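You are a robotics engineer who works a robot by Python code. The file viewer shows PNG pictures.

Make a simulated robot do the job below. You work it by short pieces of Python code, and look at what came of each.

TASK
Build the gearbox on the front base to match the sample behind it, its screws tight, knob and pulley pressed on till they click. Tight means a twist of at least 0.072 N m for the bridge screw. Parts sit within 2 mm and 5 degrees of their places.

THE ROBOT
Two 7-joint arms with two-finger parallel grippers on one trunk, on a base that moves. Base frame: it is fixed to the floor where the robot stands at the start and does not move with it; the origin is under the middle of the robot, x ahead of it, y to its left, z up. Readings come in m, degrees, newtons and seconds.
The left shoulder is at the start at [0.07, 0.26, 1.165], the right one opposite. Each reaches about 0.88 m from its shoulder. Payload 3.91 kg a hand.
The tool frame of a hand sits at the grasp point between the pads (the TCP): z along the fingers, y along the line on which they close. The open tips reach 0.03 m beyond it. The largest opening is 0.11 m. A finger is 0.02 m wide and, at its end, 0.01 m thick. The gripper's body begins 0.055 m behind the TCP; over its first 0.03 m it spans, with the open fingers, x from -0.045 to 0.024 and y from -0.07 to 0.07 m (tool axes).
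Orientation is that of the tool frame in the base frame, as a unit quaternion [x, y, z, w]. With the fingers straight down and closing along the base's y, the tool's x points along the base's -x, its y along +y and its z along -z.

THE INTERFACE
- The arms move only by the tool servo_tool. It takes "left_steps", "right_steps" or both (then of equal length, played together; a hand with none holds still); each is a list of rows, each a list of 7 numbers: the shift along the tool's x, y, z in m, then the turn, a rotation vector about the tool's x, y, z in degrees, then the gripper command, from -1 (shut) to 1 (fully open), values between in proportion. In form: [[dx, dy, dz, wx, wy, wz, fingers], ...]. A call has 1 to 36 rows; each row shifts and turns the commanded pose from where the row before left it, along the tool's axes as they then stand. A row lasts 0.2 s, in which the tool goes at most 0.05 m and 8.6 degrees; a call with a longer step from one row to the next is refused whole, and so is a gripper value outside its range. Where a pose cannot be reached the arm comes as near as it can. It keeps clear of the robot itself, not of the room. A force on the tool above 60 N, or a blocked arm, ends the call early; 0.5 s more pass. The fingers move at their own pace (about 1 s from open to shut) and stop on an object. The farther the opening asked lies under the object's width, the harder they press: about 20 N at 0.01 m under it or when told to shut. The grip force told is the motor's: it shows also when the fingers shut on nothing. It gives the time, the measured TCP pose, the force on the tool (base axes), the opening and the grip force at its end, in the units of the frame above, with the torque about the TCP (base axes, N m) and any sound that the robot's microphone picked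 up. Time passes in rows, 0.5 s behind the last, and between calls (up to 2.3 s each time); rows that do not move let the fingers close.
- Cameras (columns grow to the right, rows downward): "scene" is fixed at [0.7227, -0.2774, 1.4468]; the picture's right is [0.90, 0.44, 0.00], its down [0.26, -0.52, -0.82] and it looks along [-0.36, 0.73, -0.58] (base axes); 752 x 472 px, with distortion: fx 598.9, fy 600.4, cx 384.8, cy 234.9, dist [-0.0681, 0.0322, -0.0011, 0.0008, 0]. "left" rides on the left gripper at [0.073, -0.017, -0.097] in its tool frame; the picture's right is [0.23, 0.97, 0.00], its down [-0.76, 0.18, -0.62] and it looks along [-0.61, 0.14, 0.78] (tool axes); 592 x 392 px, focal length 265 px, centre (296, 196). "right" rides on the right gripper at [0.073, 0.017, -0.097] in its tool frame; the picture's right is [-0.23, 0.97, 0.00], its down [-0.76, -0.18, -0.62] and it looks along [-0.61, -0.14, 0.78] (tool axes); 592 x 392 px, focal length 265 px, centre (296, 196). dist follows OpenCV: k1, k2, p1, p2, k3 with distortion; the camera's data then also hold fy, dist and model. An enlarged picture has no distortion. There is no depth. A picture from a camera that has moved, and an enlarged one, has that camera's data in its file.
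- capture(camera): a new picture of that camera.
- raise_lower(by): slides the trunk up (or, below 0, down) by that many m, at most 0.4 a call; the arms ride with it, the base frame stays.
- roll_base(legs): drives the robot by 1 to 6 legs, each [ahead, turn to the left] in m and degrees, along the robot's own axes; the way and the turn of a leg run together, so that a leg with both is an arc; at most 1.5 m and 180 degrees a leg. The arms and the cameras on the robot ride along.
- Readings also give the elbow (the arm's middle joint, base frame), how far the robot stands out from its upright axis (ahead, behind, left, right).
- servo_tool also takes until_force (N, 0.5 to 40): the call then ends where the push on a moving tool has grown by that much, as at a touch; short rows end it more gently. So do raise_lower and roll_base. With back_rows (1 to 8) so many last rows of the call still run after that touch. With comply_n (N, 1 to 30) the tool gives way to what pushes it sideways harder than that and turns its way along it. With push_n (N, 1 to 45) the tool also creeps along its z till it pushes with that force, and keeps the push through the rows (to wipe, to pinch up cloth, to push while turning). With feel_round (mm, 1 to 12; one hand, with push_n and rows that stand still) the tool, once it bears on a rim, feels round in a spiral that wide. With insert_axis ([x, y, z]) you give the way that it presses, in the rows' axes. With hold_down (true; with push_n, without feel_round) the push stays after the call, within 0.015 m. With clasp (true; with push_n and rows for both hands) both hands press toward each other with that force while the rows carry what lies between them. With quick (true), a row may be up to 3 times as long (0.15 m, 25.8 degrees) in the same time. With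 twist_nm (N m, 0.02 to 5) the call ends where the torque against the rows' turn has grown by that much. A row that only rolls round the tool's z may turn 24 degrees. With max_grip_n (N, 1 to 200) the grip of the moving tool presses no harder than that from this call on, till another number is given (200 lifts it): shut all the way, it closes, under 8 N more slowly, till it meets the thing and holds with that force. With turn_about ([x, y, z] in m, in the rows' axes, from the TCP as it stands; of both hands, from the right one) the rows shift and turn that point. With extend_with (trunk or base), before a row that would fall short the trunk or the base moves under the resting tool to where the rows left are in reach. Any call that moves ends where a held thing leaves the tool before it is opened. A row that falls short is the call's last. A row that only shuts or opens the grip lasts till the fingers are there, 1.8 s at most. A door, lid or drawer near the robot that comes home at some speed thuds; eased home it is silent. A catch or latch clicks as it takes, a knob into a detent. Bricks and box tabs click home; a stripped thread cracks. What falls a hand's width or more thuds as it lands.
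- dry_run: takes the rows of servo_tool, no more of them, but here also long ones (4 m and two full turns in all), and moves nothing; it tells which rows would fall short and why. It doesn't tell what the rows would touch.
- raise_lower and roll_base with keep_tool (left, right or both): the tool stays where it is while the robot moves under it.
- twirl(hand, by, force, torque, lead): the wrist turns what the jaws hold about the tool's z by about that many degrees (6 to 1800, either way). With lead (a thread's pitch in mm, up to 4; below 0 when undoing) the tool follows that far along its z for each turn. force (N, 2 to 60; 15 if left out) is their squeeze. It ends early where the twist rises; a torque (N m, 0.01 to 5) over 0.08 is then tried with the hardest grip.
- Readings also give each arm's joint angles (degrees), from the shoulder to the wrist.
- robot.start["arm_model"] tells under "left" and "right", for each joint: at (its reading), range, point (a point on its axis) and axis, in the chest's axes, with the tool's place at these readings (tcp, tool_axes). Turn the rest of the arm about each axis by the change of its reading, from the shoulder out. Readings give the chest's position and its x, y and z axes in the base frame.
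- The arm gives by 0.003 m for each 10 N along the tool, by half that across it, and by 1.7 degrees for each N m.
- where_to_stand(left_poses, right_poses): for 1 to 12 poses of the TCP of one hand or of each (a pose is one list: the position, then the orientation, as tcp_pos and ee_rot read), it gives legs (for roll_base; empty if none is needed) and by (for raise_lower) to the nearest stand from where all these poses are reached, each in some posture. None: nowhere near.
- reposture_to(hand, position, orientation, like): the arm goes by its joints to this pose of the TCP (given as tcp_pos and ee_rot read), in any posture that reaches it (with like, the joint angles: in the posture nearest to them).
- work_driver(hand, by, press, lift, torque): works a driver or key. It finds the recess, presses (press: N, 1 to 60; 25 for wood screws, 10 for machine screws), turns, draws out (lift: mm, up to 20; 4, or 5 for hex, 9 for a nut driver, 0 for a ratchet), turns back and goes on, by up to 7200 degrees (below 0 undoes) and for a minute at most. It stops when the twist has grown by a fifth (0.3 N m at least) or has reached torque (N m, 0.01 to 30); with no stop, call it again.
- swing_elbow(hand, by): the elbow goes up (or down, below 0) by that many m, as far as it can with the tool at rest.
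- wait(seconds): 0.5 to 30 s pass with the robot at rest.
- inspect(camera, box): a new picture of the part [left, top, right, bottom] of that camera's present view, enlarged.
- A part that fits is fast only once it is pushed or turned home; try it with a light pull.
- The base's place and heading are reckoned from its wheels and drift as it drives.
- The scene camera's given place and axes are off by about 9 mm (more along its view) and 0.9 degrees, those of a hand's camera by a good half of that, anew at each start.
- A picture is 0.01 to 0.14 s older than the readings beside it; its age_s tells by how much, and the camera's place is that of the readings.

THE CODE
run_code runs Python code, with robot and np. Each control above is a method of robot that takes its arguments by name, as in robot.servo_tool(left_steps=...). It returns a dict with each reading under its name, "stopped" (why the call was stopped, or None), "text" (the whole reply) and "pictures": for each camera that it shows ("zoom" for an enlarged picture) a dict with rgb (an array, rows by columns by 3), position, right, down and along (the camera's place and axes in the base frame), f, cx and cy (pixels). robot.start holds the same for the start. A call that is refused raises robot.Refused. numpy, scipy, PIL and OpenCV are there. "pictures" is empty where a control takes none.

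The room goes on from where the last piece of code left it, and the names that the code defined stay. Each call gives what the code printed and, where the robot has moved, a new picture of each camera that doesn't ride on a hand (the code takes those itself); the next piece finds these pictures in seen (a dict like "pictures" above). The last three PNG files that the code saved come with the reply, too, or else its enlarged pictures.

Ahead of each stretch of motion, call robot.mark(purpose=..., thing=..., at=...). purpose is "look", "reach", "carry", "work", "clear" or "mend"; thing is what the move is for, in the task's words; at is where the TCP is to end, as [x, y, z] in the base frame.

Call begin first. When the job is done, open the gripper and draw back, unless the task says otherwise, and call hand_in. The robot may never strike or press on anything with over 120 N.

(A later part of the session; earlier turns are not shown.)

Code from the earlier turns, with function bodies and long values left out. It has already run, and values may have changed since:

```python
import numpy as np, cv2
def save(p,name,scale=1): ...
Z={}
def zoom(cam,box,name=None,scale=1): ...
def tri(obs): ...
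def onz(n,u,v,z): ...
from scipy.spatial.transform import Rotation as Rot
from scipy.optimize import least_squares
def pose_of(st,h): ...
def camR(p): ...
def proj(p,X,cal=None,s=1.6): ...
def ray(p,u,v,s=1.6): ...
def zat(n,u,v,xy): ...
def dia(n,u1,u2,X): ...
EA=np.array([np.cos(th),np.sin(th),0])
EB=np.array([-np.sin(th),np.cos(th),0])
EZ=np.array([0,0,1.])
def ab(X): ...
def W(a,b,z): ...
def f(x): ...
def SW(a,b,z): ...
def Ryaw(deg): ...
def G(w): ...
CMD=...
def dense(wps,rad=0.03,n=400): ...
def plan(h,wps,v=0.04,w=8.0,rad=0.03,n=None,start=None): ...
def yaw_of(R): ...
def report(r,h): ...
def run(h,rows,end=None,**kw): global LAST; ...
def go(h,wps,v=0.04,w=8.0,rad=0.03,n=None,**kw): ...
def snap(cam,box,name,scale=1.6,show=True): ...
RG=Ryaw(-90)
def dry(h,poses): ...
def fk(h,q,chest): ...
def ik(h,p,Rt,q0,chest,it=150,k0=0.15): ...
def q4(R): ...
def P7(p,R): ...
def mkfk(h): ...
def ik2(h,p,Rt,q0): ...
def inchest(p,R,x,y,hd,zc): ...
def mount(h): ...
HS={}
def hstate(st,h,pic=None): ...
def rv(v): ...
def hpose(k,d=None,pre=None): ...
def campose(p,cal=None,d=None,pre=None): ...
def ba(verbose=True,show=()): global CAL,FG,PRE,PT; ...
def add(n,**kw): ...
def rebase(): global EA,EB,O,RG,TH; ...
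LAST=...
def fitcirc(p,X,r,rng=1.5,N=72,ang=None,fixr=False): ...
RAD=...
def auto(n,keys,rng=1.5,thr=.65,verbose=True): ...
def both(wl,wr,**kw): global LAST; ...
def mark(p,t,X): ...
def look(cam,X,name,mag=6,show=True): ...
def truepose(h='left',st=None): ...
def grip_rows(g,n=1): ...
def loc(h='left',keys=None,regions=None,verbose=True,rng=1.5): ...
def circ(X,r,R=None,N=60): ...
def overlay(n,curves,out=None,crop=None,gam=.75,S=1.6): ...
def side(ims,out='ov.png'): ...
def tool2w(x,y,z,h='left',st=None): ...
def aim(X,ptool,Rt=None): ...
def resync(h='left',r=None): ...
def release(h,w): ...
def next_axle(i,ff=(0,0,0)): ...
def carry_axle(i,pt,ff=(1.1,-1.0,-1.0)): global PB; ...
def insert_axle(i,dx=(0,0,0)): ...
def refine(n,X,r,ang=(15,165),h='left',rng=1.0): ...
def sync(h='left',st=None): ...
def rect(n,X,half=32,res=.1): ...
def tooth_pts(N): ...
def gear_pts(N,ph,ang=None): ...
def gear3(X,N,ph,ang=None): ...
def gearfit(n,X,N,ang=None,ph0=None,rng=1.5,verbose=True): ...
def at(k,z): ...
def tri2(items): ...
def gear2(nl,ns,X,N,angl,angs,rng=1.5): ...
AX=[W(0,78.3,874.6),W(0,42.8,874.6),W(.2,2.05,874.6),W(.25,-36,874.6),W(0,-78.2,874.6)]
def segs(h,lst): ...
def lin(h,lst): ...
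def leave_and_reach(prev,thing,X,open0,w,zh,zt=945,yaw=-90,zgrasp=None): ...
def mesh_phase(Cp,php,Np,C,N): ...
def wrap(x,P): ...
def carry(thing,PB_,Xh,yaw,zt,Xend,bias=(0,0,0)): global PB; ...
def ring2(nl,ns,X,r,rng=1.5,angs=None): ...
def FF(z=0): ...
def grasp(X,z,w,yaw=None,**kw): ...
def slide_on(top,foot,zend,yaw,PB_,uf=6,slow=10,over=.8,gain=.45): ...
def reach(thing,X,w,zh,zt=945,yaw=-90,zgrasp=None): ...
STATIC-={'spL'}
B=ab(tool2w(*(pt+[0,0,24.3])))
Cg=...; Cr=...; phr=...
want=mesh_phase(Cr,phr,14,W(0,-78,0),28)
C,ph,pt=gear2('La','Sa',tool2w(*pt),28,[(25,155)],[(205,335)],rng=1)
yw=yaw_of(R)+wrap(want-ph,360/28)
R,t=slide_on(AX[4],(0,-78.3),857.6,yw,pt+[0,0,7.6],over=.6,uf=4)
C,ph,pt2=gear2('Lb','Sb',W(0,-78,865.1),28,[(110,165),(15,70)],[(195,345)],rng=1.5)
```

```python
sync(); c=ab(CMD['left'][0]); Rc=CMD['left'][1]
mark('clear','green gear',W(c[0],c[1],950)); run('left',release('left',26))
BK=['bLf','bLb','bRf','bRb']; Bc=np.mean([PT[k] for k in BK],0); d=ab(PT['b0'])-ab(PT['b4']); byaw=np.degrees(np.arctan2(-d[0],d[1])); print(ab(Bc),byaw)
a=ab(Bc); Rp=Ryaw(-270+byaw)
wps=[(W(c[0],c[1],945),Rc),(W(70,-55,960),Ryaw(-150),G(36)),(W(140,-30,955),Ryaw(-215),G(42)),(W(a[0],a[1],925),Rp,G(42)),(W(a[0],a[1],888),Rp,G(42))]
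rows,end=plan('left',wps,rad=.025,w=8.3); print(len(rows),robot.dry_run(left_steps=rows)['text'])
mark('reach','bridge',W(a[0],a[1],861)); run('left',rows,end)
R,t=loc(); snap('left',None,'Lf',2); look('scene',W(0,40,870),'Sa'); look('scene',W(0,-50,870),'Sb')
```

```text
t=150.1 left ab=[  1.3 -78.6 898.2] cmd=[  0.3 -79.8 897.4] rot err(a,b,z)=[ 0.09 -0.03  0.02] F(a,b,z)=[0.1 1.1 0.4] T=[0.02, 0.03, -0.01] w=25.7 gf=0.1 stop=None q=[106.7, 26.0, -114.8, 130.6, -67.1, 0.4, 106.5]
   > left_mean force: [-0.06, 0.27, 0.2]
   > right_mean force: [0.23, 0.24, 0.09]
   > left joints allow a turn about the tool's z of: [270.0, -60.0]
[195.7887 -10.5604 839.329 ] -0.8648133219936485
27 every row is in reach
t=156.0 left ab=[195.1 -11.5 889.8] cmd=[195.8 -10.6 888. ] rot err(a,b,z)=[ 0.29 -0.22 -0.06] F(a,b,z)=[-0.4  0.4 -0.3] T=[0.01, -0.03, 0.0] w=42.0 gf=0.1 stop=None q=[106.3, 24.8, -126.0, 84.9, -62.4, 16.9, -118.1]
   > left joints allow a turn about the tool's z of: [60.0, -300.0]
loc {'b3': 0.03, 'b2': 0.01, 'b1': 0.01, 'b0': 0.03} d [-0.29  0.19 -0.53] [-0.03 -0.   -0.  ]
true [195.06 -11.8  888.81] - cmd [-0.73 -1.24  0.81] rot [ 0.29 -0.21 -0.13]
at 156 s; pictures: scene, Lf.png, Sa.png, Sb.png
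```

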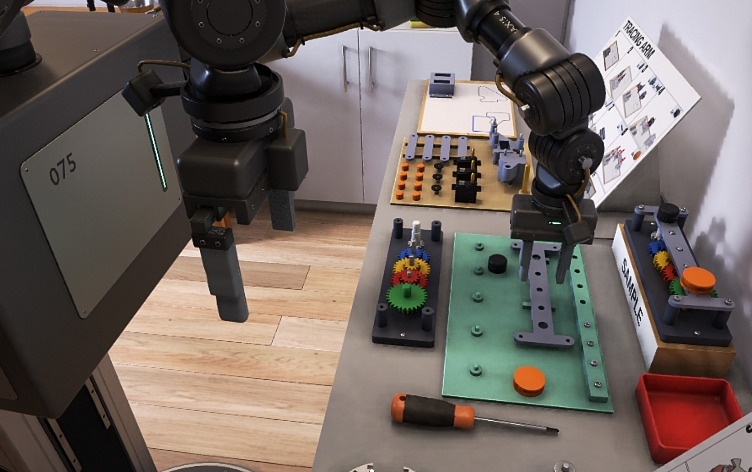

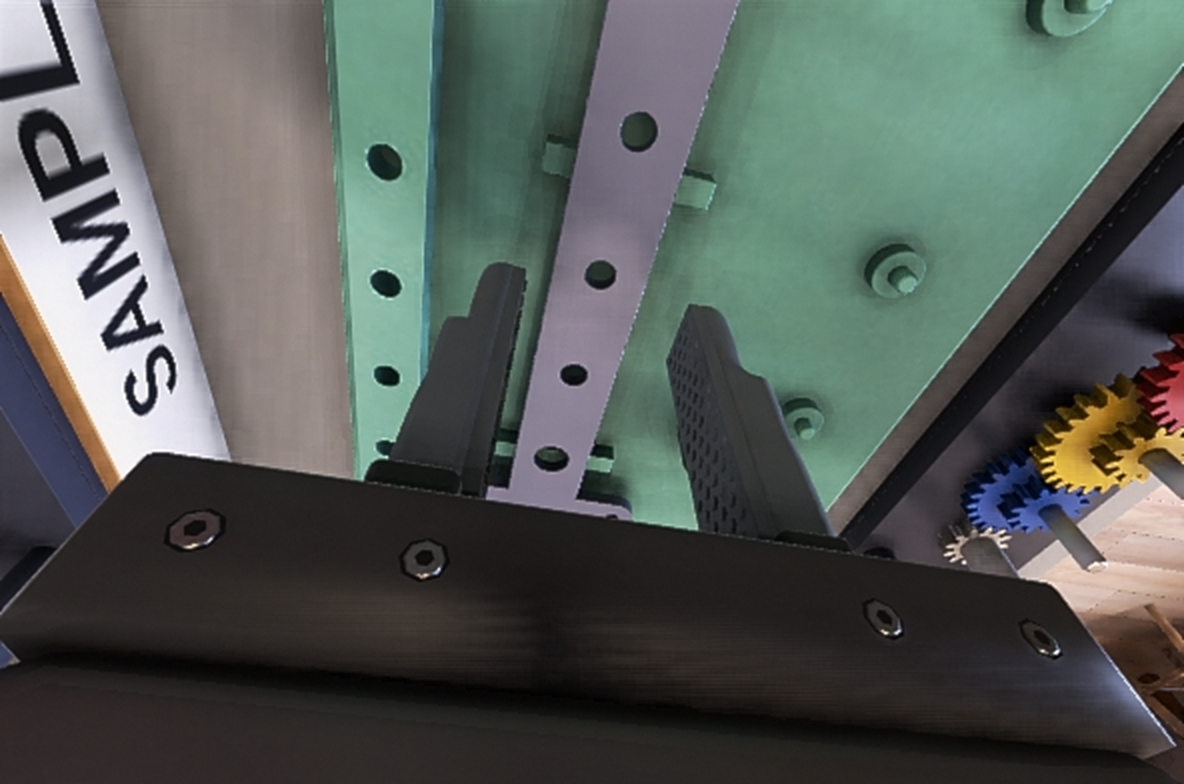

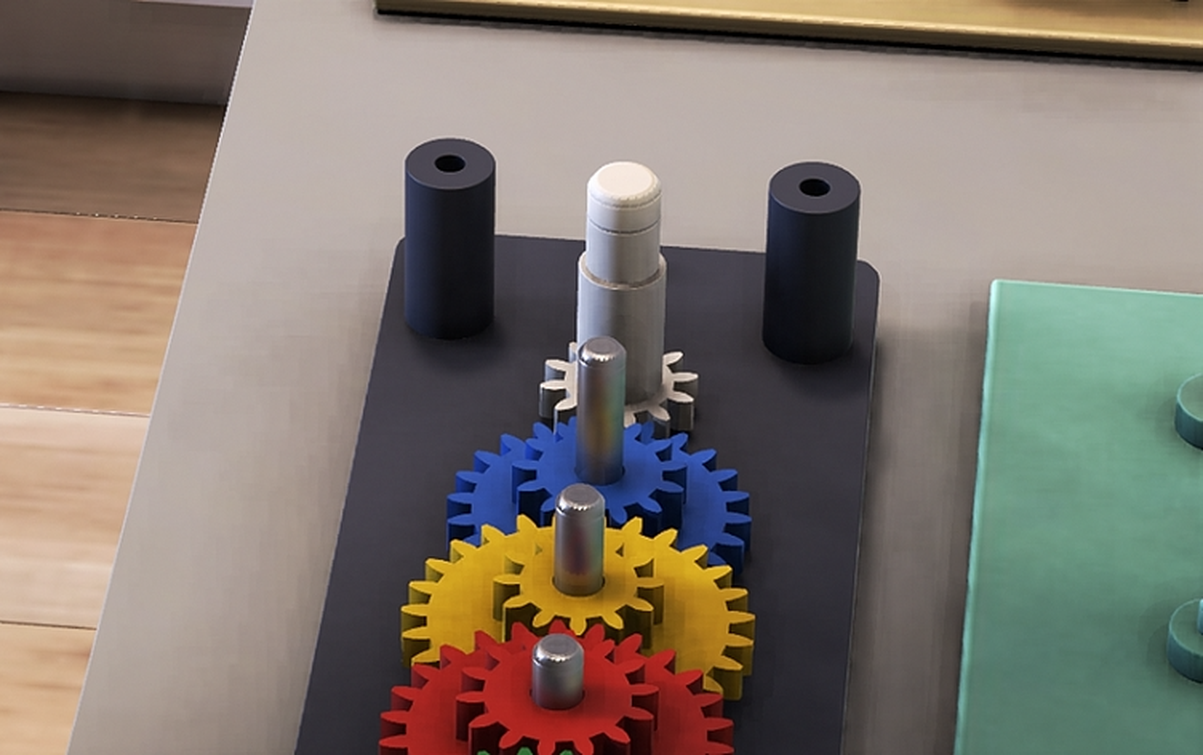

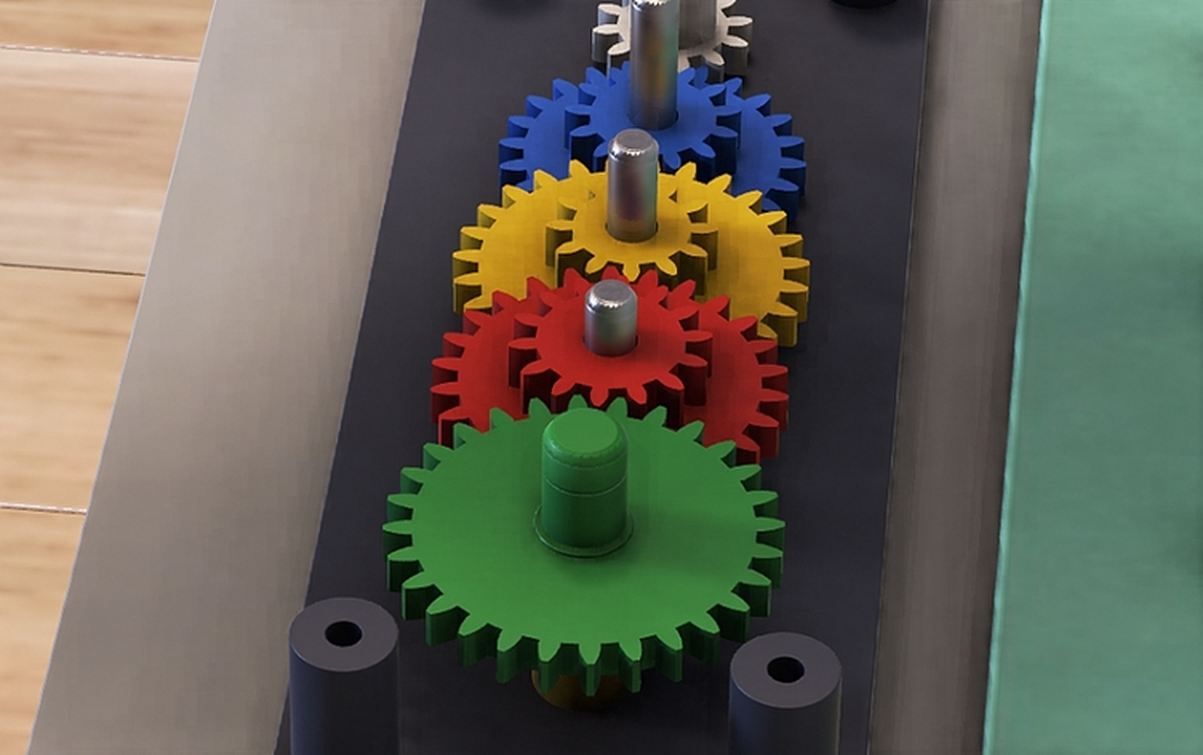

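```python
TOPS=[onz('Sa',624.7,179.7,.8835),onz('Sa',603.7,346.7,.8746),onz('Sa',581.7,494.7,.8746),onz('Sa',558.7,644.7,.8746),onz('Sb',586.7,431.7,.8831)]
print([ab(x).round(1) for x in TOPS])
# the bridge's holes are about to move: keep them as the bridge's own model
BR={k:PT[k].copy() for k in ['b0','b1','b2','b3','b4']+BK}
R,t=grasp(Bc,861.5,38,yaw=-270+byaw)
print({k:(R.T@(BR[k]-t)*1000).round(1) for k in BR})
look('scene',W(196,-70,840),'Sa'); snap('left',None,'Lf',2)
```

```text
[array([  0.5,  78.2, 883.5]), array([  0.2,  42.3, 874.6]), array([  0.2,   2.3, 874.6]), array([  0.1, -35.7, 874.6]), array([  0.3, -78.5, 883.1])]
t=158.0 left ab=[196.4  -9.5 861.9] cmd=[195.6 -11.1 861.5] rot err(a,b,z)=[ 0.22  0.29 -0.06] F(a,b,z)=[0.8 0.2 2. ] T=[-0.02, -0.05, 0.02] w=26.9 gf=20.1 stop=None q=[103.2, 24.4, -126.6, 82.9, -60.8, 15.8, -119.1]
   > left joints allow a turn about the tool's z of: [60.0, -300.0]
loc {'b3': 0.02, 'b2': 0.05, 'b1': 0.03} d [-0.72 -0.37 -0.16] [-0.01  0.   -0.02]
true [195.85  -9.9  861.42] - cmd [ 0.22  1.16 -0.08] rot [ 0.24  0.33 -0.11]
{'b0': array([-75.2,   0.1,  22.4]), 'b1': array([-33.2,   0. ,  22.2]), 'b2': array([ 4.8, -0.1, 22.1]), 'b3': array([44.7, -0.1, 21.9]), 'b4': array([80.7, -0.2, 21.7]), 'bLf': array([-105.2,   32.1,   22.7]), 'bLb': array([-105.3,  -31.9,   22.4]), 'bRf': array([106.8,  31.7,  21.8]), 'bRb': array([106.6, -32.3,  21.4])}
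at 158 s; pictures: scene, Sa.png, Lf.png
```

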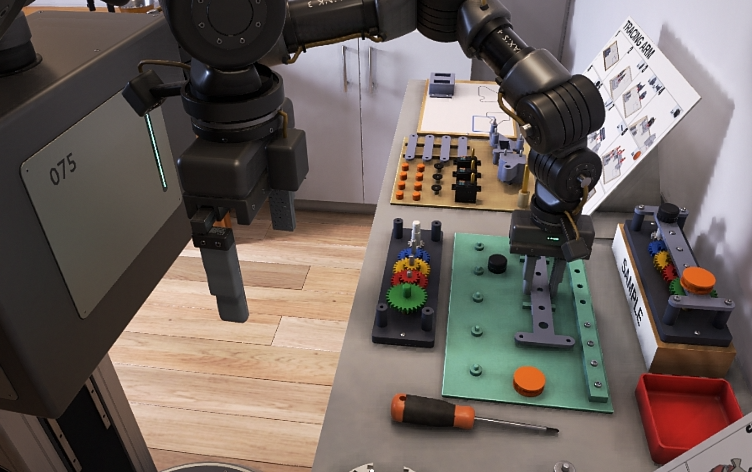

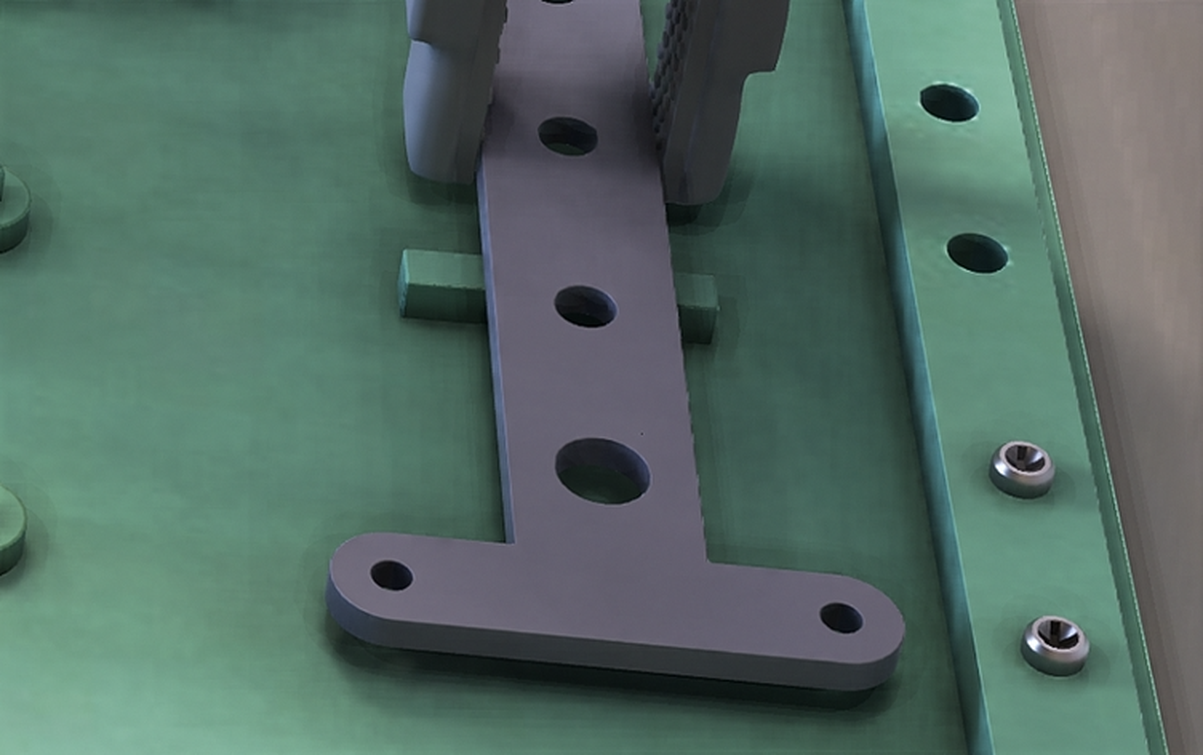

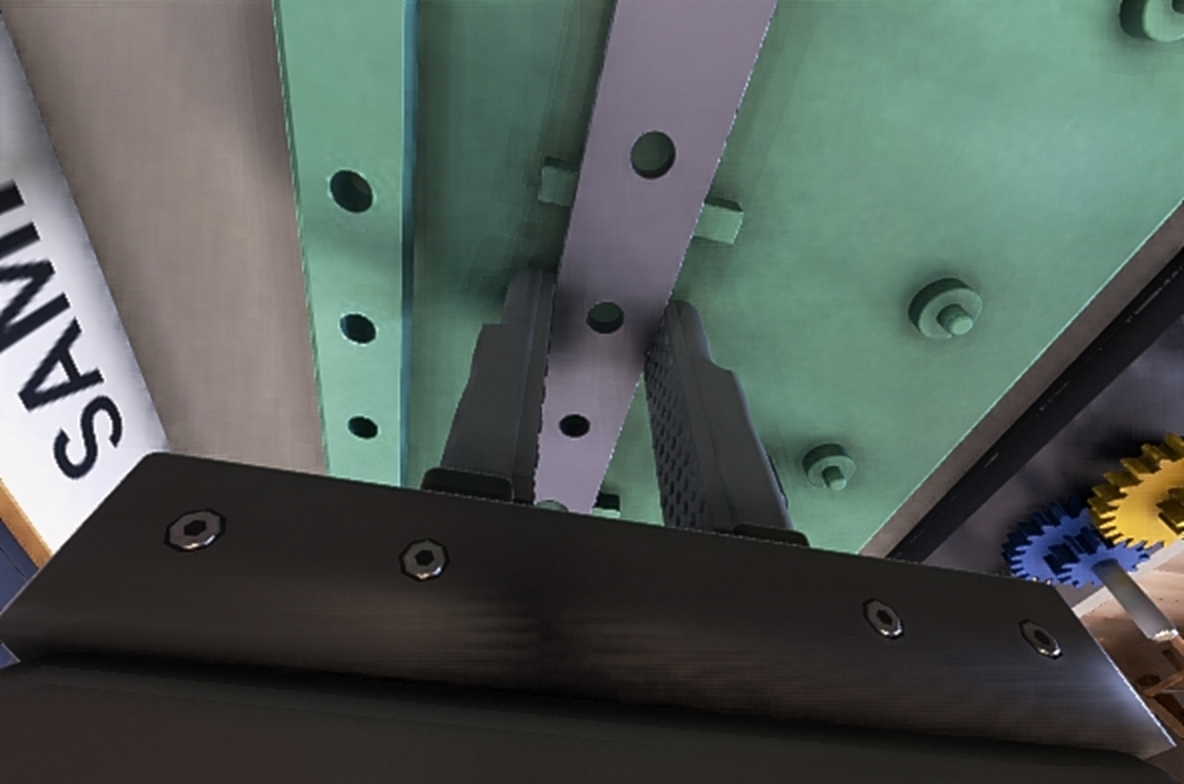

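```python
BT={k:R.T@(BR[k]-t)*1000 for k in BR}
STATIC-=set(BR)
cand={'k2':(W(258.9,39.3,837.4),4.5),'k3':(W(258.3,3.2,837.4),4.5),'k4':(W(257.7,-32.8,837.4),4.5),'k1':(W(259.4,75.3,837.4),4.5),'pg':(at('green',831.2),8),'pe':(W(104.9,33.5,831.2),8),'pr':(at('red',831.2),8),'py':(at('yellow',831.2),8),'pb':(at('blue',831.2),8),'slR':(PT['slR'],3.5),'slL':(PT['slL'],3.5)}
for k,(X,r_) in cand.items():
    look('scene',X,'S_'+k,show=False); look('left',X,'L_'+k,show=False,mag=5)
    f1=fitcirc(Z['L_'+k],X,r_,1.5); f2=fitcirc(Z['S_'+k],X,r_,1.5)
    print(k,[None if f is None else (ab(f[0]).round(1),round(f[1],2),round(f[2],2)) for f in (f1,f2)], ab(tri2([('L_'+k,f1[0]),('S_'+k,f2[0])])).round(2) if f1 and f2 else '')
side([overlay('L_pg',[circ(cand['pg'][0],8)],crop=(cand['pg'][0],300)),overlay('S_pg',[circ(cand['pg'][0],8)],crop=(cand['pg'][0],300))])
```

```text
k2 [(array([258.3,  39.1, 837.4]), np.float64(4.57), np.float64(0.99)), (array([258.6,  39. , 837.4]), np.float64(4.51), np.float64(0.96))] [258.81  40.25 836.35]
k3 [(array([257.8,   3.1, 837.4]), np.float64(4.57), np.float64(0.97)), (array([258.1,   3.1, 837.4]), np.float64(4.53), np.float64(0.96))] [258.05   3.39 837.11]
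k4 [(array([257.3, -32.8, 837.4]), np.float64(4.55), np.float64(0.97)), (array([257.6, -33. , 837.4]), np.float64(4.53), np.float64(1.0))] [257.54 -32.7  837.11]
k1 [(array([258.7,  76.1, 837.4]), np.float64(4.44), np.float64(0.47)), (array([258.2,  74.2, 837.4]), np.float64(4.42), np.float64(0.28))] [252.45  52.65 854.38]
pg [(array([103.3, -30.6, 831.2]), np.float64(8.07), np.float64(0.76)), (array([103.9, -30.1, 831.2]), np.float64(8.11), np.float64(0.75))] [103.86 -30.83 831.82]
pe [(array([104.2,  33.3, 831.2]), np.float64(7.95), np.float64(0.68)), (array([104.7,  33.8, 831.2]), np.float64(8.03), np.float64(0.72))] [104.62  32.91 831.82]
pr [(array([105.8,  97.8, 831.2]), np.float64(7.81), np.float64(0.46)), (array([105.6,  97.9, 831.2]), np.float64(7.99), np.float64(0.69))] [105.56  98.16 831.  ]
py [None, (array([ 102.6, -102.3,  831.2]), np.float64(7.84), np.float64(0.69))] 
pb [None, (array([ 101.7, -174.1,  831.2]), np.float64(7.97), np.float64(0.78))] 
slR [None, (array([   0.1, -126.4,  834.6]), np.float64(3.3), np.float64(0.58))] 
slL [(array([  1. , 121.2, 834.6]), np.float64(3.65), np.float64(0.43)), (array([ -0.1, 121.5, 834.6]), np.float64(4.75), np.float64(0.36))] [ -0.18 122.38 833.95]
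at 158 s; pictures: ov.png
```

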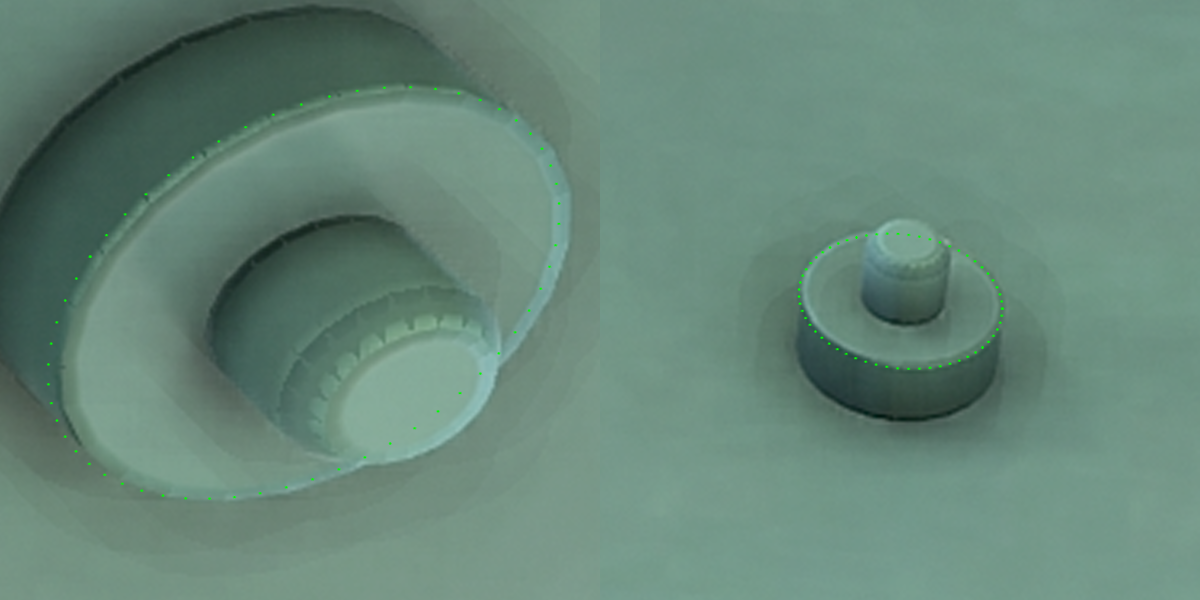

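```python
for k,X in {'k0':W(259.8,111.1,837.2),'k1':W(259.2,75.1,837.2),'k2':W(258.6,39.2,837.2),'k3':W(258.05,3.25,837.2),'k4':W(257.5,-32.75,837.2)}.items(): PT[k]=X; RAD[k]=4.55; STATIC.add(k)
for k,X in {'pg':W(103.8,-30.5,831.4),'pe':W(104.6,33.3,831.4),'pr':W(105.7,97.6,831.4),'py':W(102.7,-102.5,831.4),'pb':W(101.8,-174.4,831.4)}.items(): PT[k]=X; RAD[k]=8.0; STATIC.add(k)
sync(); c=ab(CMD['left'][0]); Rc=CMD['left'][1]
PBc=np.mean([BT[k] for k in BK],0); print(PBc)
tg=ab(aim(W(0,-2,899),PBc))+.8*FF()
wps=[(W(c[0],c[1],925),Rc),(W(165,-8,962),Ryaw(-235)),(W(100,-6,970),Ryaw(-180)),(W(35,-4,965),Ryaw(-122)),(W(tg[0],tg[1],950),RG),(W(*tg),RG)]
rows,end=plan('left',wps,rad=.02,w=8.0,v=.03); print(len(rows),robot.dry_run(left_steps=rows)['text'])
mark('carry','bridge',aim(W(0,-2,872.6),PBc)); run('left',rows,end)
R,t=loc(); snap('left',None,'Lf',2); look('scene',W(0,75,890),'Sa'); look('scene',W(0,-75,890),'Sb')
```

```text
[ 0.7535 -0.0822 22.09  ]
28 every row is in reach
t=164.1 left ab=[ -1.1  -1.9 921.1] cmd=[ -0.   -2.8 921.1] rot err(a,b,z)=[-0.47 -0.33  0.22] F(a,b,z)=[-1.3  0.2 -0.9] T=[0.01, 0.04, -0.01] w=26.9 gf=20.3 stop=None q=[112.5, 39.4, -118.3, 135.1, -68.0, 2.5, 95.4]
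   > left joints allow a turn about the tool's z of: [260.0, -70.0]
loc {'pe': 0.07, 'PRb': 0.08, 'pg': 0.16} d [-0.19 -0.33 -0.19] [ 0.02 -0.02 -0.06]
true [ -1.39  -2.8  921.08] - cmd [-1.36 -0.03 -0.01] rot [-0.47 -0.37  0.13]
at 164 s; pictures: scene, Lf.png, Sa.png, Sb.png
```

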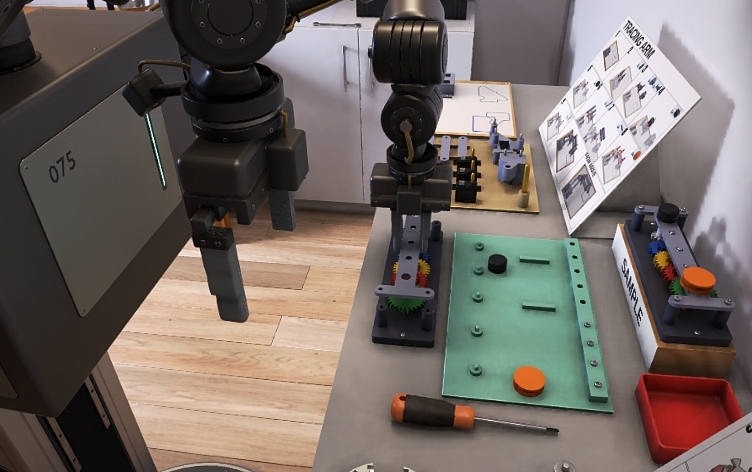

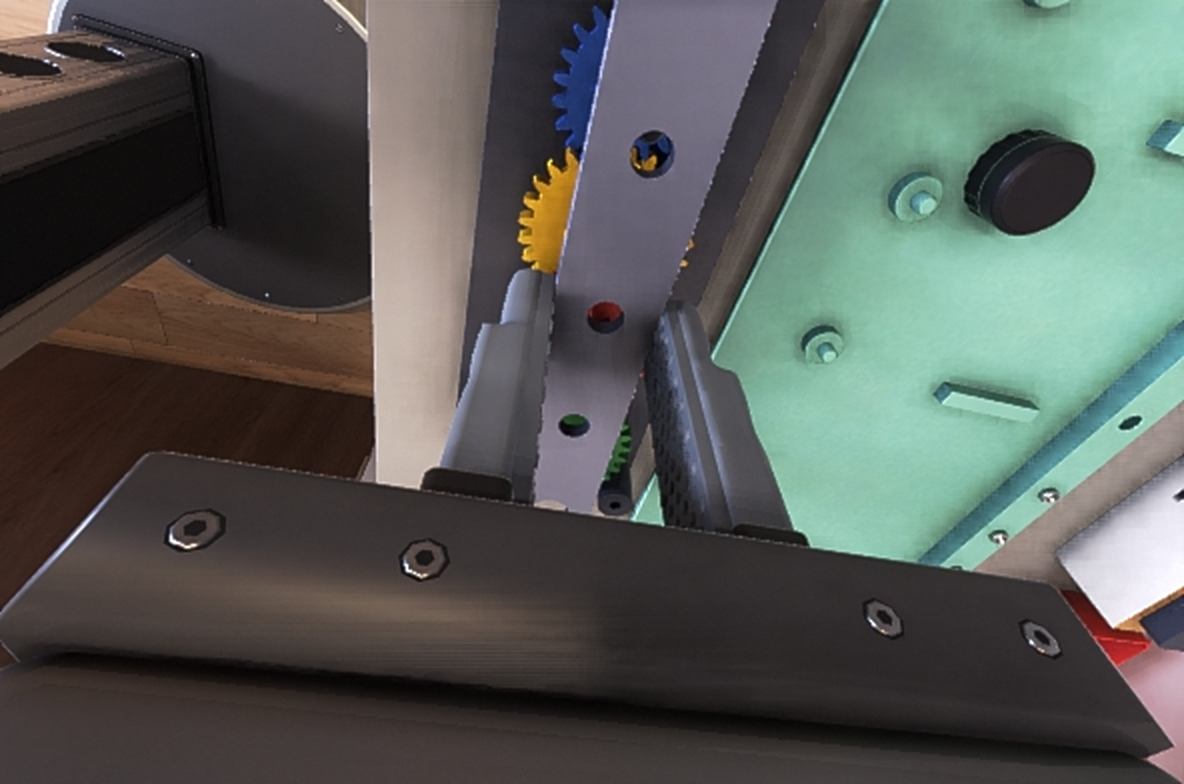

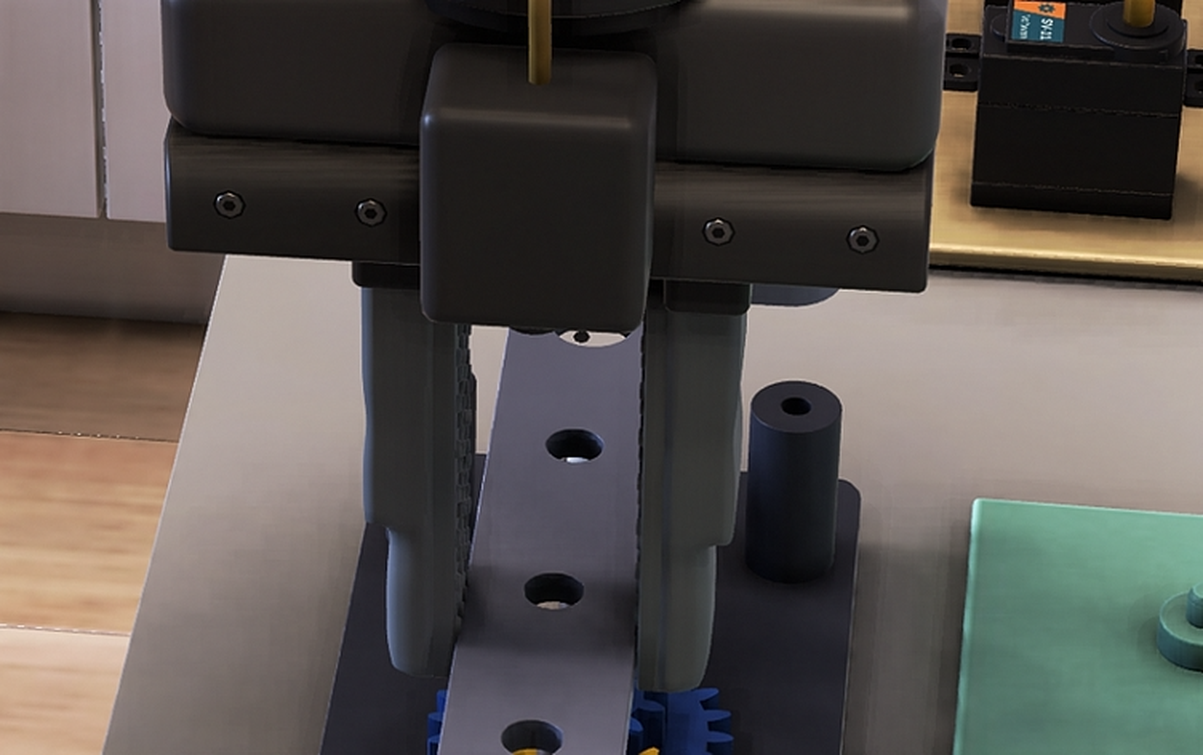

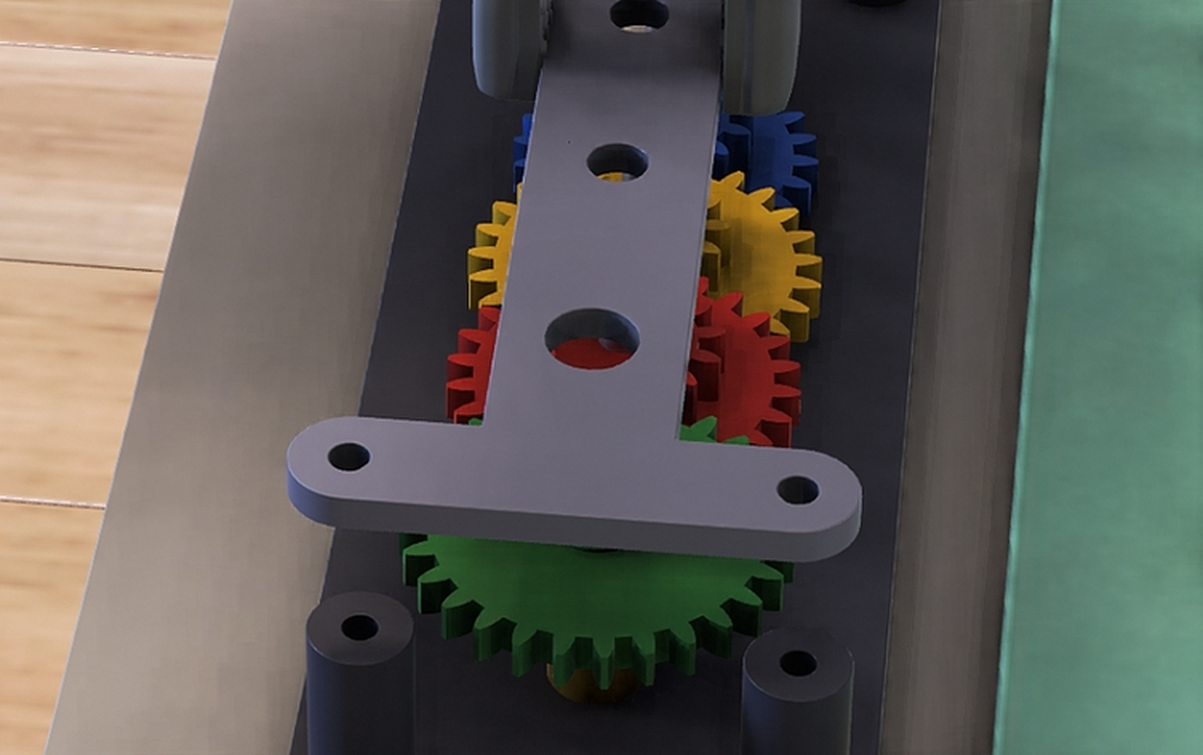

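```python
def bridge_fit(pics):
    k=hstate(LAST,'left'); obs=[]
    for n in pics:
        for q in BT:
            X=tool2w(*BT[q]); f=fitcirc(Z[n],X,RAD[q],1.2)
            if f is not None and f[2]>.7 and abs(f[1]-RAD[q])<.25: obs.append((q,n,proj(Z[n],f[0])))
    d0=HS[k]['d'].copy()
    def res(d):
        R,t=hpose(k,d); r=[(d-d0)/[.0003,.0003,.0003,.0012,.0012,.0012]]
        for q,n,w in obs: r.append((proj(Z[n],t+R@BT[q]/1000)-w)/.7)
        return np.concatenate(r)
    s=least_squares(res,d0,x_scale=.001,loss='soft_l1'); HS[k]['d']=s.x
    print([(q,n) for q,n,w in obs],np.abs(s.fun[6:]).max().round(1),((s.x-d0)[:3]*1000).round(2)); truepose()
    print({q:ab(tool2w(*BT[q])).round(1) for q in BT})
bridge_fit(['Sa','Sb'])
```

```text
[('b2', 'Sa'), ('b3', 'Sa'), ('b0', 'Sb'), ('b1', 'Sb'), ('bLf', 'Sb'), ('bLb', 'Sb')] 0.9 [-0.27  0.01  0.23]
true [ -1.64  -2.7  921.31] - cmd [-1.62  0.07  0.22] rot [-0.43 -0.35  0.2 ]
{'b0': array([ -1.2, -78.1, 899.4]), 'b1': array([ -1.4, -36.1, 899.3]), 'b2': array([ -1.6,   1.9, 899.2]), 'b3': array([ -1.8,  41.9, 899.1]), 'b4': array([ -2. ,  77.9, 899. ]), 'bLf': array([  31. , -107.9,  899.6]), 'bLb': array([ -33. , -108.2,  899.5]), 'bRf': array([ 29.8, 104. , 898.9]), 'bRb': array([-34.1, 103.7, 898.9])}
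at 164 s; pictures: none, as the robot has not moved
```

```python
sync(); f=.4*FF(); print(f); Rn=Rot.from_euler('z',-.2,degrees=True).as_matrix()@CMD['left'][1]
def B_(z): return aim(W(.15+f[0],-2+f[1],z+6),PBc,Rn)
rows,e=lin('left',[(B_(886.5),Rn,3),(B_(879.5),Rn,4),(B_(870.5),Rn,5),(B_(865.8),Rn,3)])
r=run('left',rows,e,until_force=5); R,t=loc()
look('scene',W(0,75,873),'Sa'); look('scene',W(0,-75,873),'Sb'); look('left',tool2w(20,0,22),'La',mag=2.5)
bridge_fit(['Sa','Sb'])
```

```text
[-0.6357  0.0652  0.    ]
t=167.3 left ab=[  0.7  -1.6 894.7] cmd=[ -0.5  -2.5 893.9] rot err(a,b,z)=[ 0.28 -0.04  0.06] F(a,b,z)=[-1.1  0.7  4.1] T=[-0.18, 0.02, 0.0] w=26.9 gf=19.5 stop=None q=[108.4, 38.9, -119.3, 133.2, -67.4, -1.6, 93.8]
   > left joints allow a turn about the tool's z of: [260.0, -70.0]
loc {'pe': 0.09, 'pg': 0.1} d [ 1.16 -1.07 -0.19] [-0.04 -0.02  0.01]
true [  1.5   -2.56 894.32] - cmd [ 2.04 -0.04  0.42] rot [ 0.19 -0.02  0.08]
[('b0', 'Sb'), ('b2', 'Sb'), ('bLf', 'Sb'), ('bLb', 'Sb')] 0.8 [-0.29  0.13  0.28]
true [  1.27  -2.34 894.6 ] - cmd [1.8  0.18 0.71] rot [ 0.16 -0.01  0.08]
{'b0': array([  1.6, -77.7, 872.5]), 'b1': array([  1.5, -35.7, 872.5]), 'b2': array([  1.3,   2.3, 872.5]), 'b3': array([  1.2,  42.3, 872.5]), 'b4': array([  1.1,  78.3, 872.5]), 'bLf': array([  33.7, -107.6,  872.6]), 'bLb': array([ -30.3, -107.8,  872.5]), 'bRf': array([ 33. , 104.4, 872.5]), 'bRb': array([-31. , 104.1, 872.4])}
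at 167 s; pictures: scene, Sa.png, Sb.png, La.png
```

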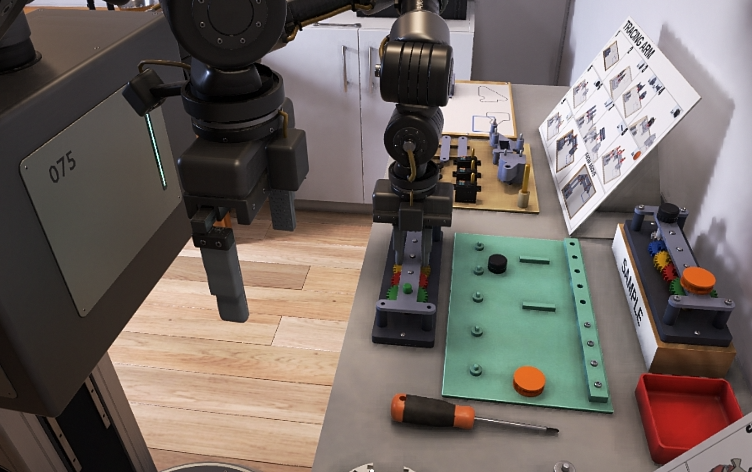

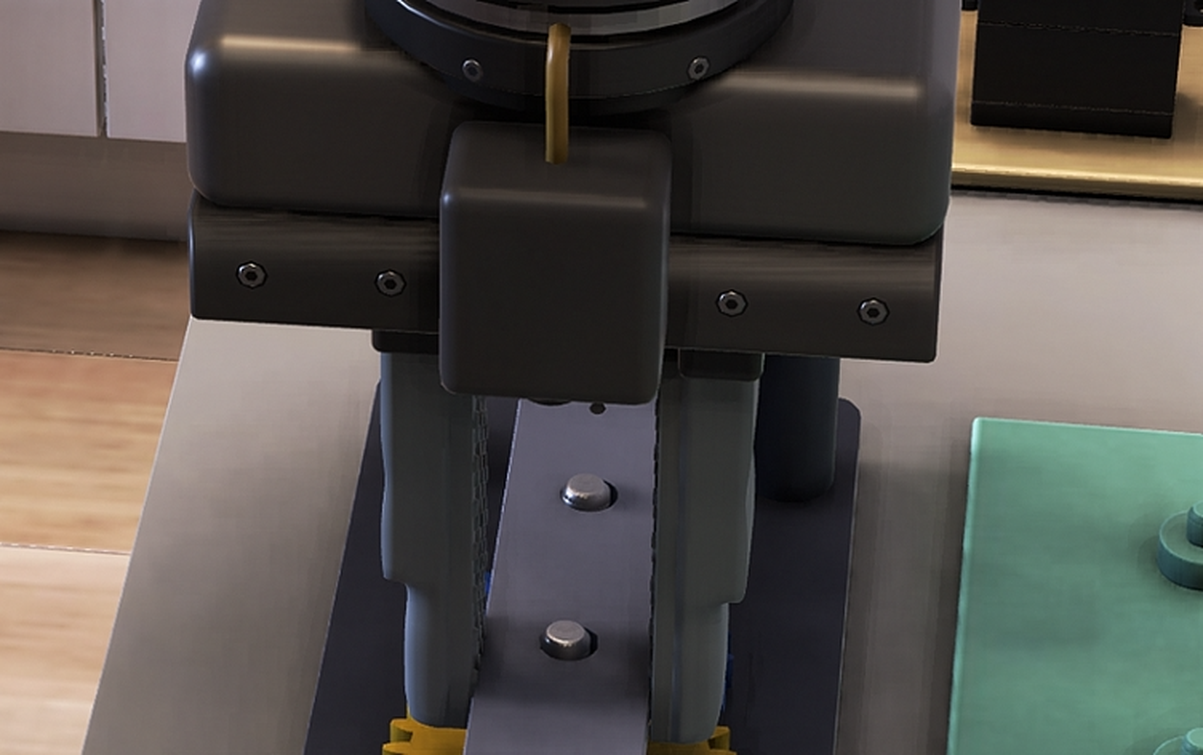

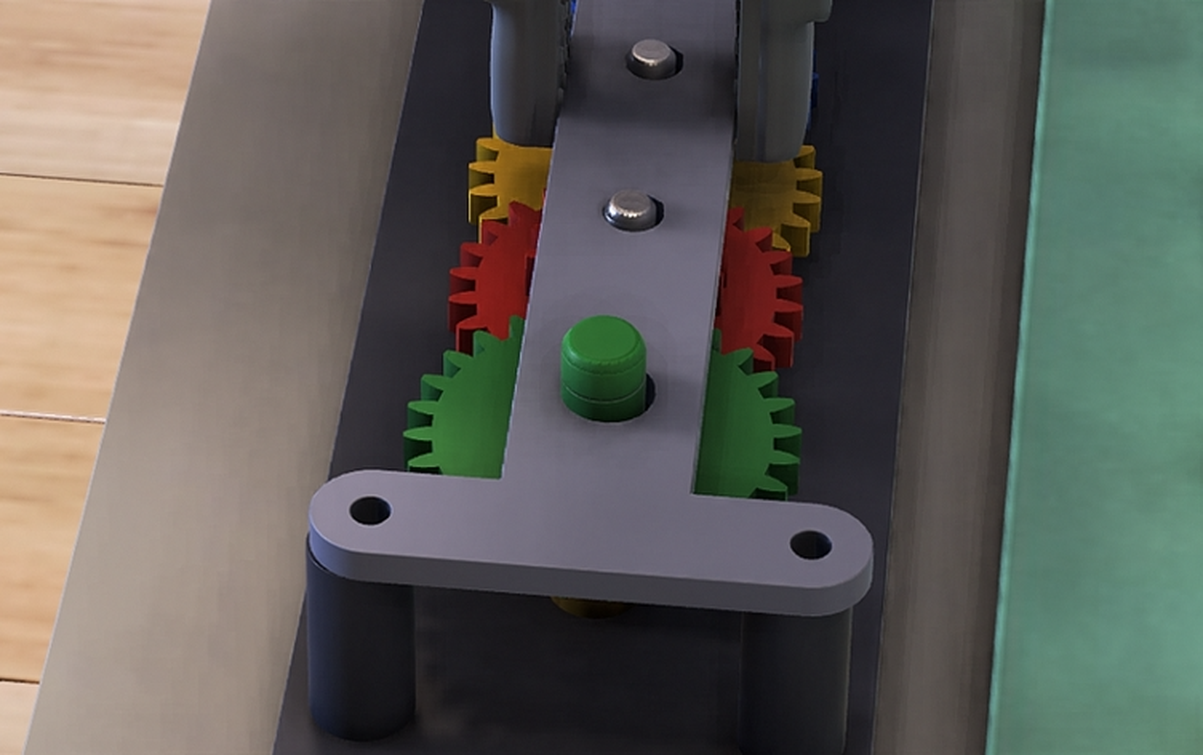

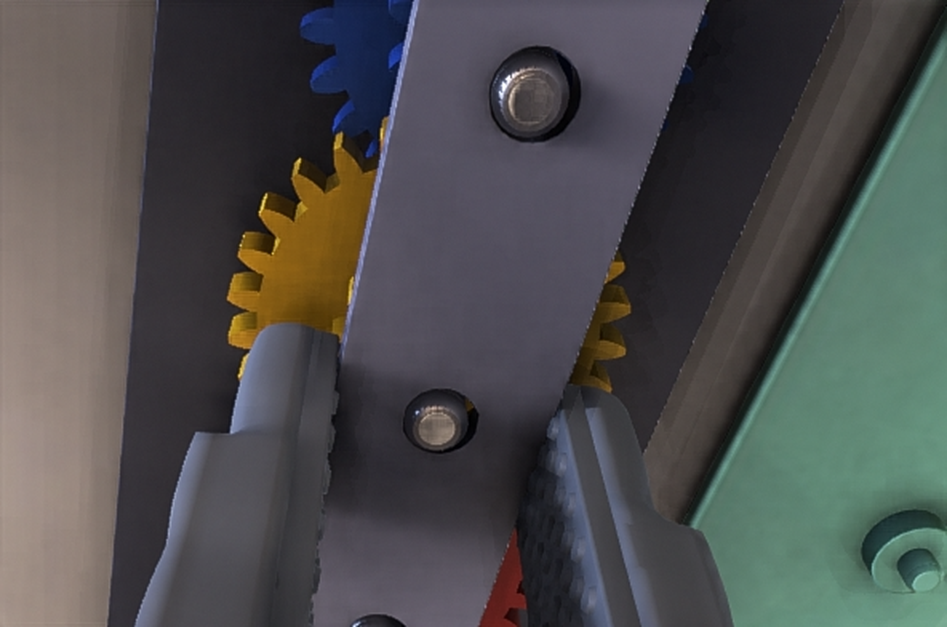

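```python
print({k:ab(PT[k]).round(2) for k in ['PLf','PLb','PRf','PRb']})
def nudge(da,db,dz=0,dyaw=0,n=2,**kw):
    p,R,g=CMD['left']; rows,e=lin('left',[(p+(da*EA+db*EB+dz*EZ)/1000,Rot.from_euler('z',dyaw,degrees=True).as_matrix()@R,n)]); return run('left',rows,e,**kw)
sync(); nudge(-1.2,-.2,.8,-.15)
R,t=loc(); look('scene',W(0,75,873),'Sa',show=False); look('scene',W(0,-75,873),'Sb'); look('left',tool2w(20,0,22),'La',mag=2.5)
bridge_fit(['Sa','Sb'])
```

```text
{'PLf': array([-31.99, 103.92, 866.57]), 'PLb': array([ 32.01, 103.94, 866.57]), 'PRf': array([ -31.82, -107.97,  866.54]), 'PRb': array([  32.08, -107.96,  866.55])}
t=168.1 left ab=[  1.1  -3.5 896.1] cmd=[  0.1  -2.5 895.4] rot err(a,b,z)=[ 0.04 -0.1  -0.28] F(a,b,z)=[1.2 0.5 1. ] T=[0.05, 0.06, -0.04] w=26.9 gf=20.3 stop=None q=[108.3, 38.7, -119.2, 133.5, -67.4, -1.7, 93.7]
   > left joints allow a turn about the tool's z of: [260.0, -70.0]
loc {'pe': 0.05, 'pg': 0.05} d [-0.02 -0.27 -0.94] [-0.02  0.03  0.02]
true [  0.36  -3.79 894.25] - cmd [ 0.3  -1.25 -1.15] rot [ 0.   -0.03 -0.28]
[('b2', 'Sa'), ('b0', 'Sb'), ('b1', 'Sb'), ('bLf', 'Sb'), ('bLb', 'Sb')] 1.0 [-0.34  0.08  0.43]
true [  0.07  -3.6  894.68] - cmd [ 0.   -1.06 -0.72] rot [ 0.02 -0.01 -0.31]
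{'b0': array([ -0.2, -78.9, 872.6]), 'b1': array([ -0. , -36.9, 872.6]), 'b2': array([  0.2,   1.1, 872.6]), 'b3': array([  0.4,  41. , 872.6]), 'b4': array([  0.5,  77. , 872.6]), 'bLf': array([  31.6, -109.1,  872.6]), 'bLb': array([ -32.4, -108.7,  872.6]), 'bRf': array([ 32.6, 102.9, 872.6]), 'bRb': array([-31.4, 103.1, 872.6])}
at 168 s; pictures: scene, Sb.png, La.png
```

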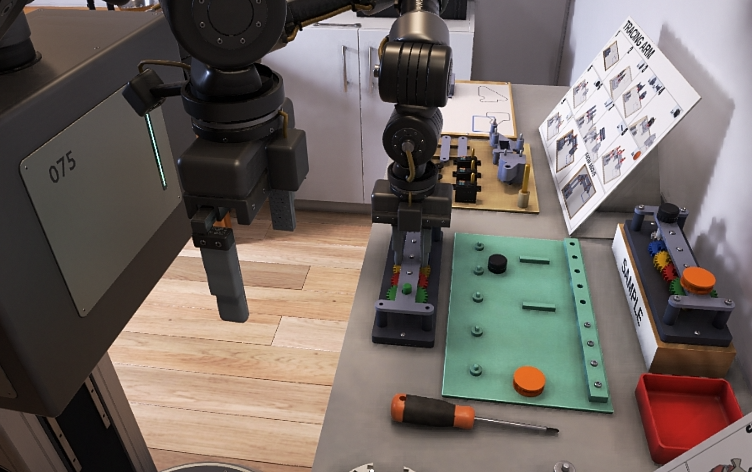

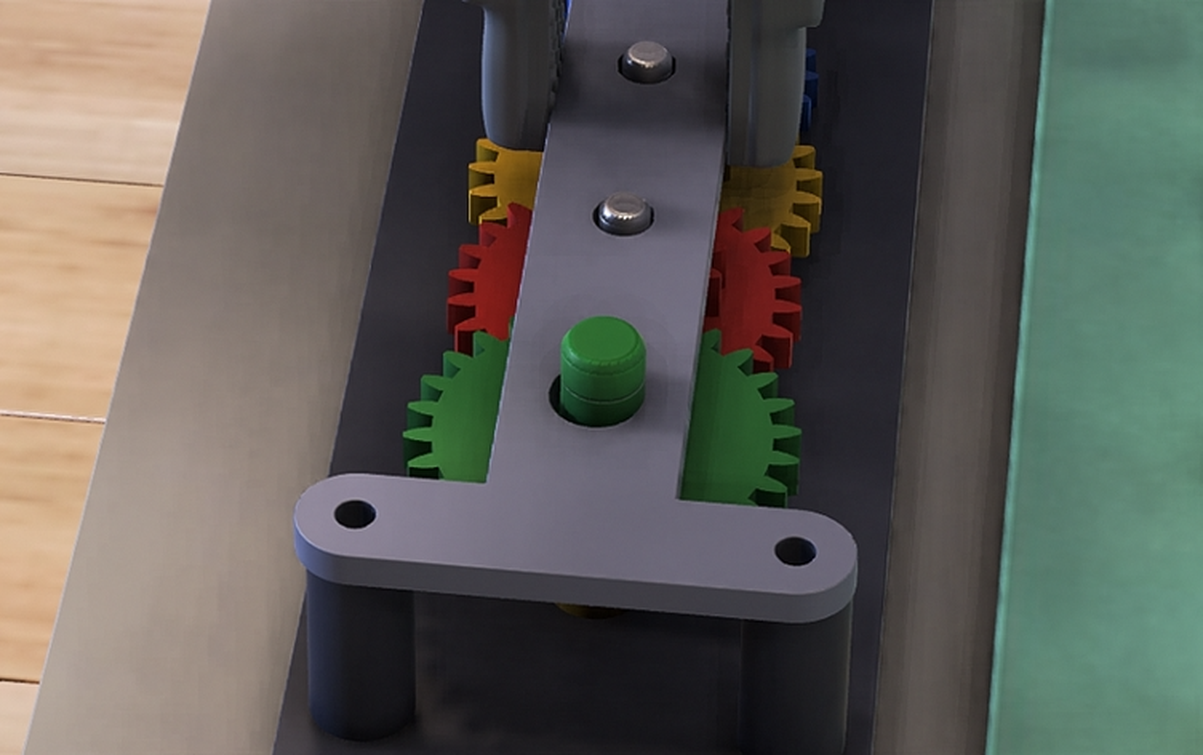

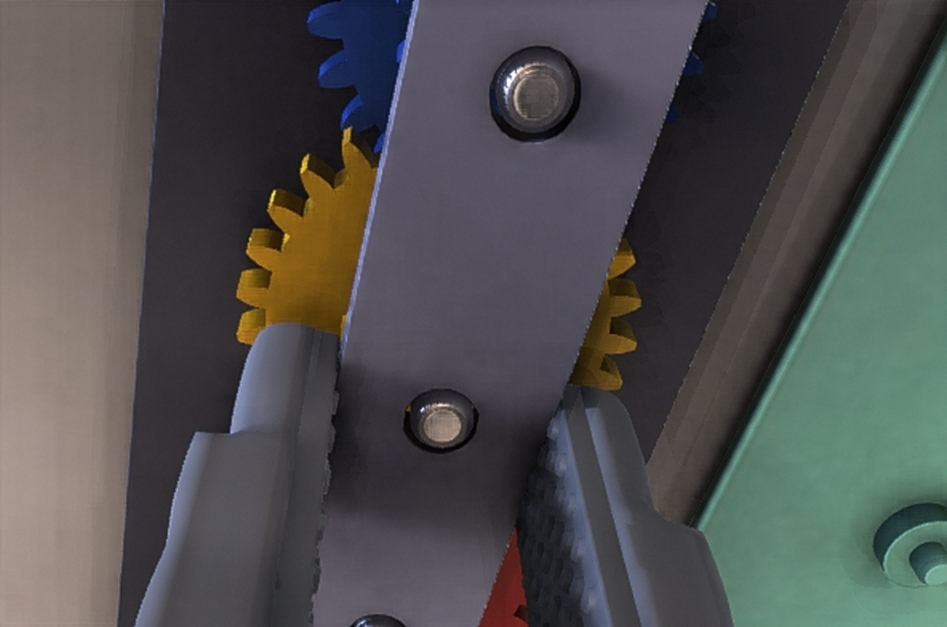

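```python
sync(); nudge(-.05,.75,0,.2,n=1)
R,t=loc(); look('scene',W(0,75,873),'Sa',show=False); look('scene',W(0,-75,873),'Sb')
bridge_fit(['Sa','Sb'])
```

```text
t=168.5 left ab=[ -0.6  -2.4 895.1] cmd=[  0.   -2.9 894.7] rot err(a,b,z)=[-0.05  0.01  0.15] F(a,b,z)=[0.  0.3 0.2] T=[-0.07, -0.05, -0.04] w=26.9 gf=19.9 stop=None q=[108.3, 38.9, -119.2, 133.5, -67.5, -1.7, 93.9]
   > left joints allow a turn about the tool's z of: [260.0, -70.0]
loc {'pe': 0.07, 'pg': 0.08} d [ 0.35 -0.11 -0.72] [0.   0.02 0.  ]
true [  0.36  -2.91 894.18] - cmd [ 0.34 -0.06 -0.5 ] rot [-0.05  0.02  0.19]
[('b1', 'Sb'), ('bLf', 'Sb'), ('bLb', 'Sb')] 1.2 [-0.43  0.08  0.41]
true [ -0.03  -2.69 894.6 ] - cmd [-0.04  0.16 -0.08] rot [-0.03  0.04  0.11]
{'b0': array([  0.1, -78. , 872.5]), 'b1': array([  0.1, -36. , 872.5]), 'b2': array([  0. ,   2. , 872.5]), 'b3': array([  0. ,  41.9, 872.5]), 'b4': array([ -0. ,  77.9, 872.4]), 'bLf': array([  32.1, -108. ,  872.6]), 'bLb': array([ -31.9, -108. ,  872.6]), 'bRf': array([ 31.9, 104. , 872.5]), 'bRb': array([-32. , 103.9, 872.4])}
at 168 s; pictures: scene, Sb.png
```

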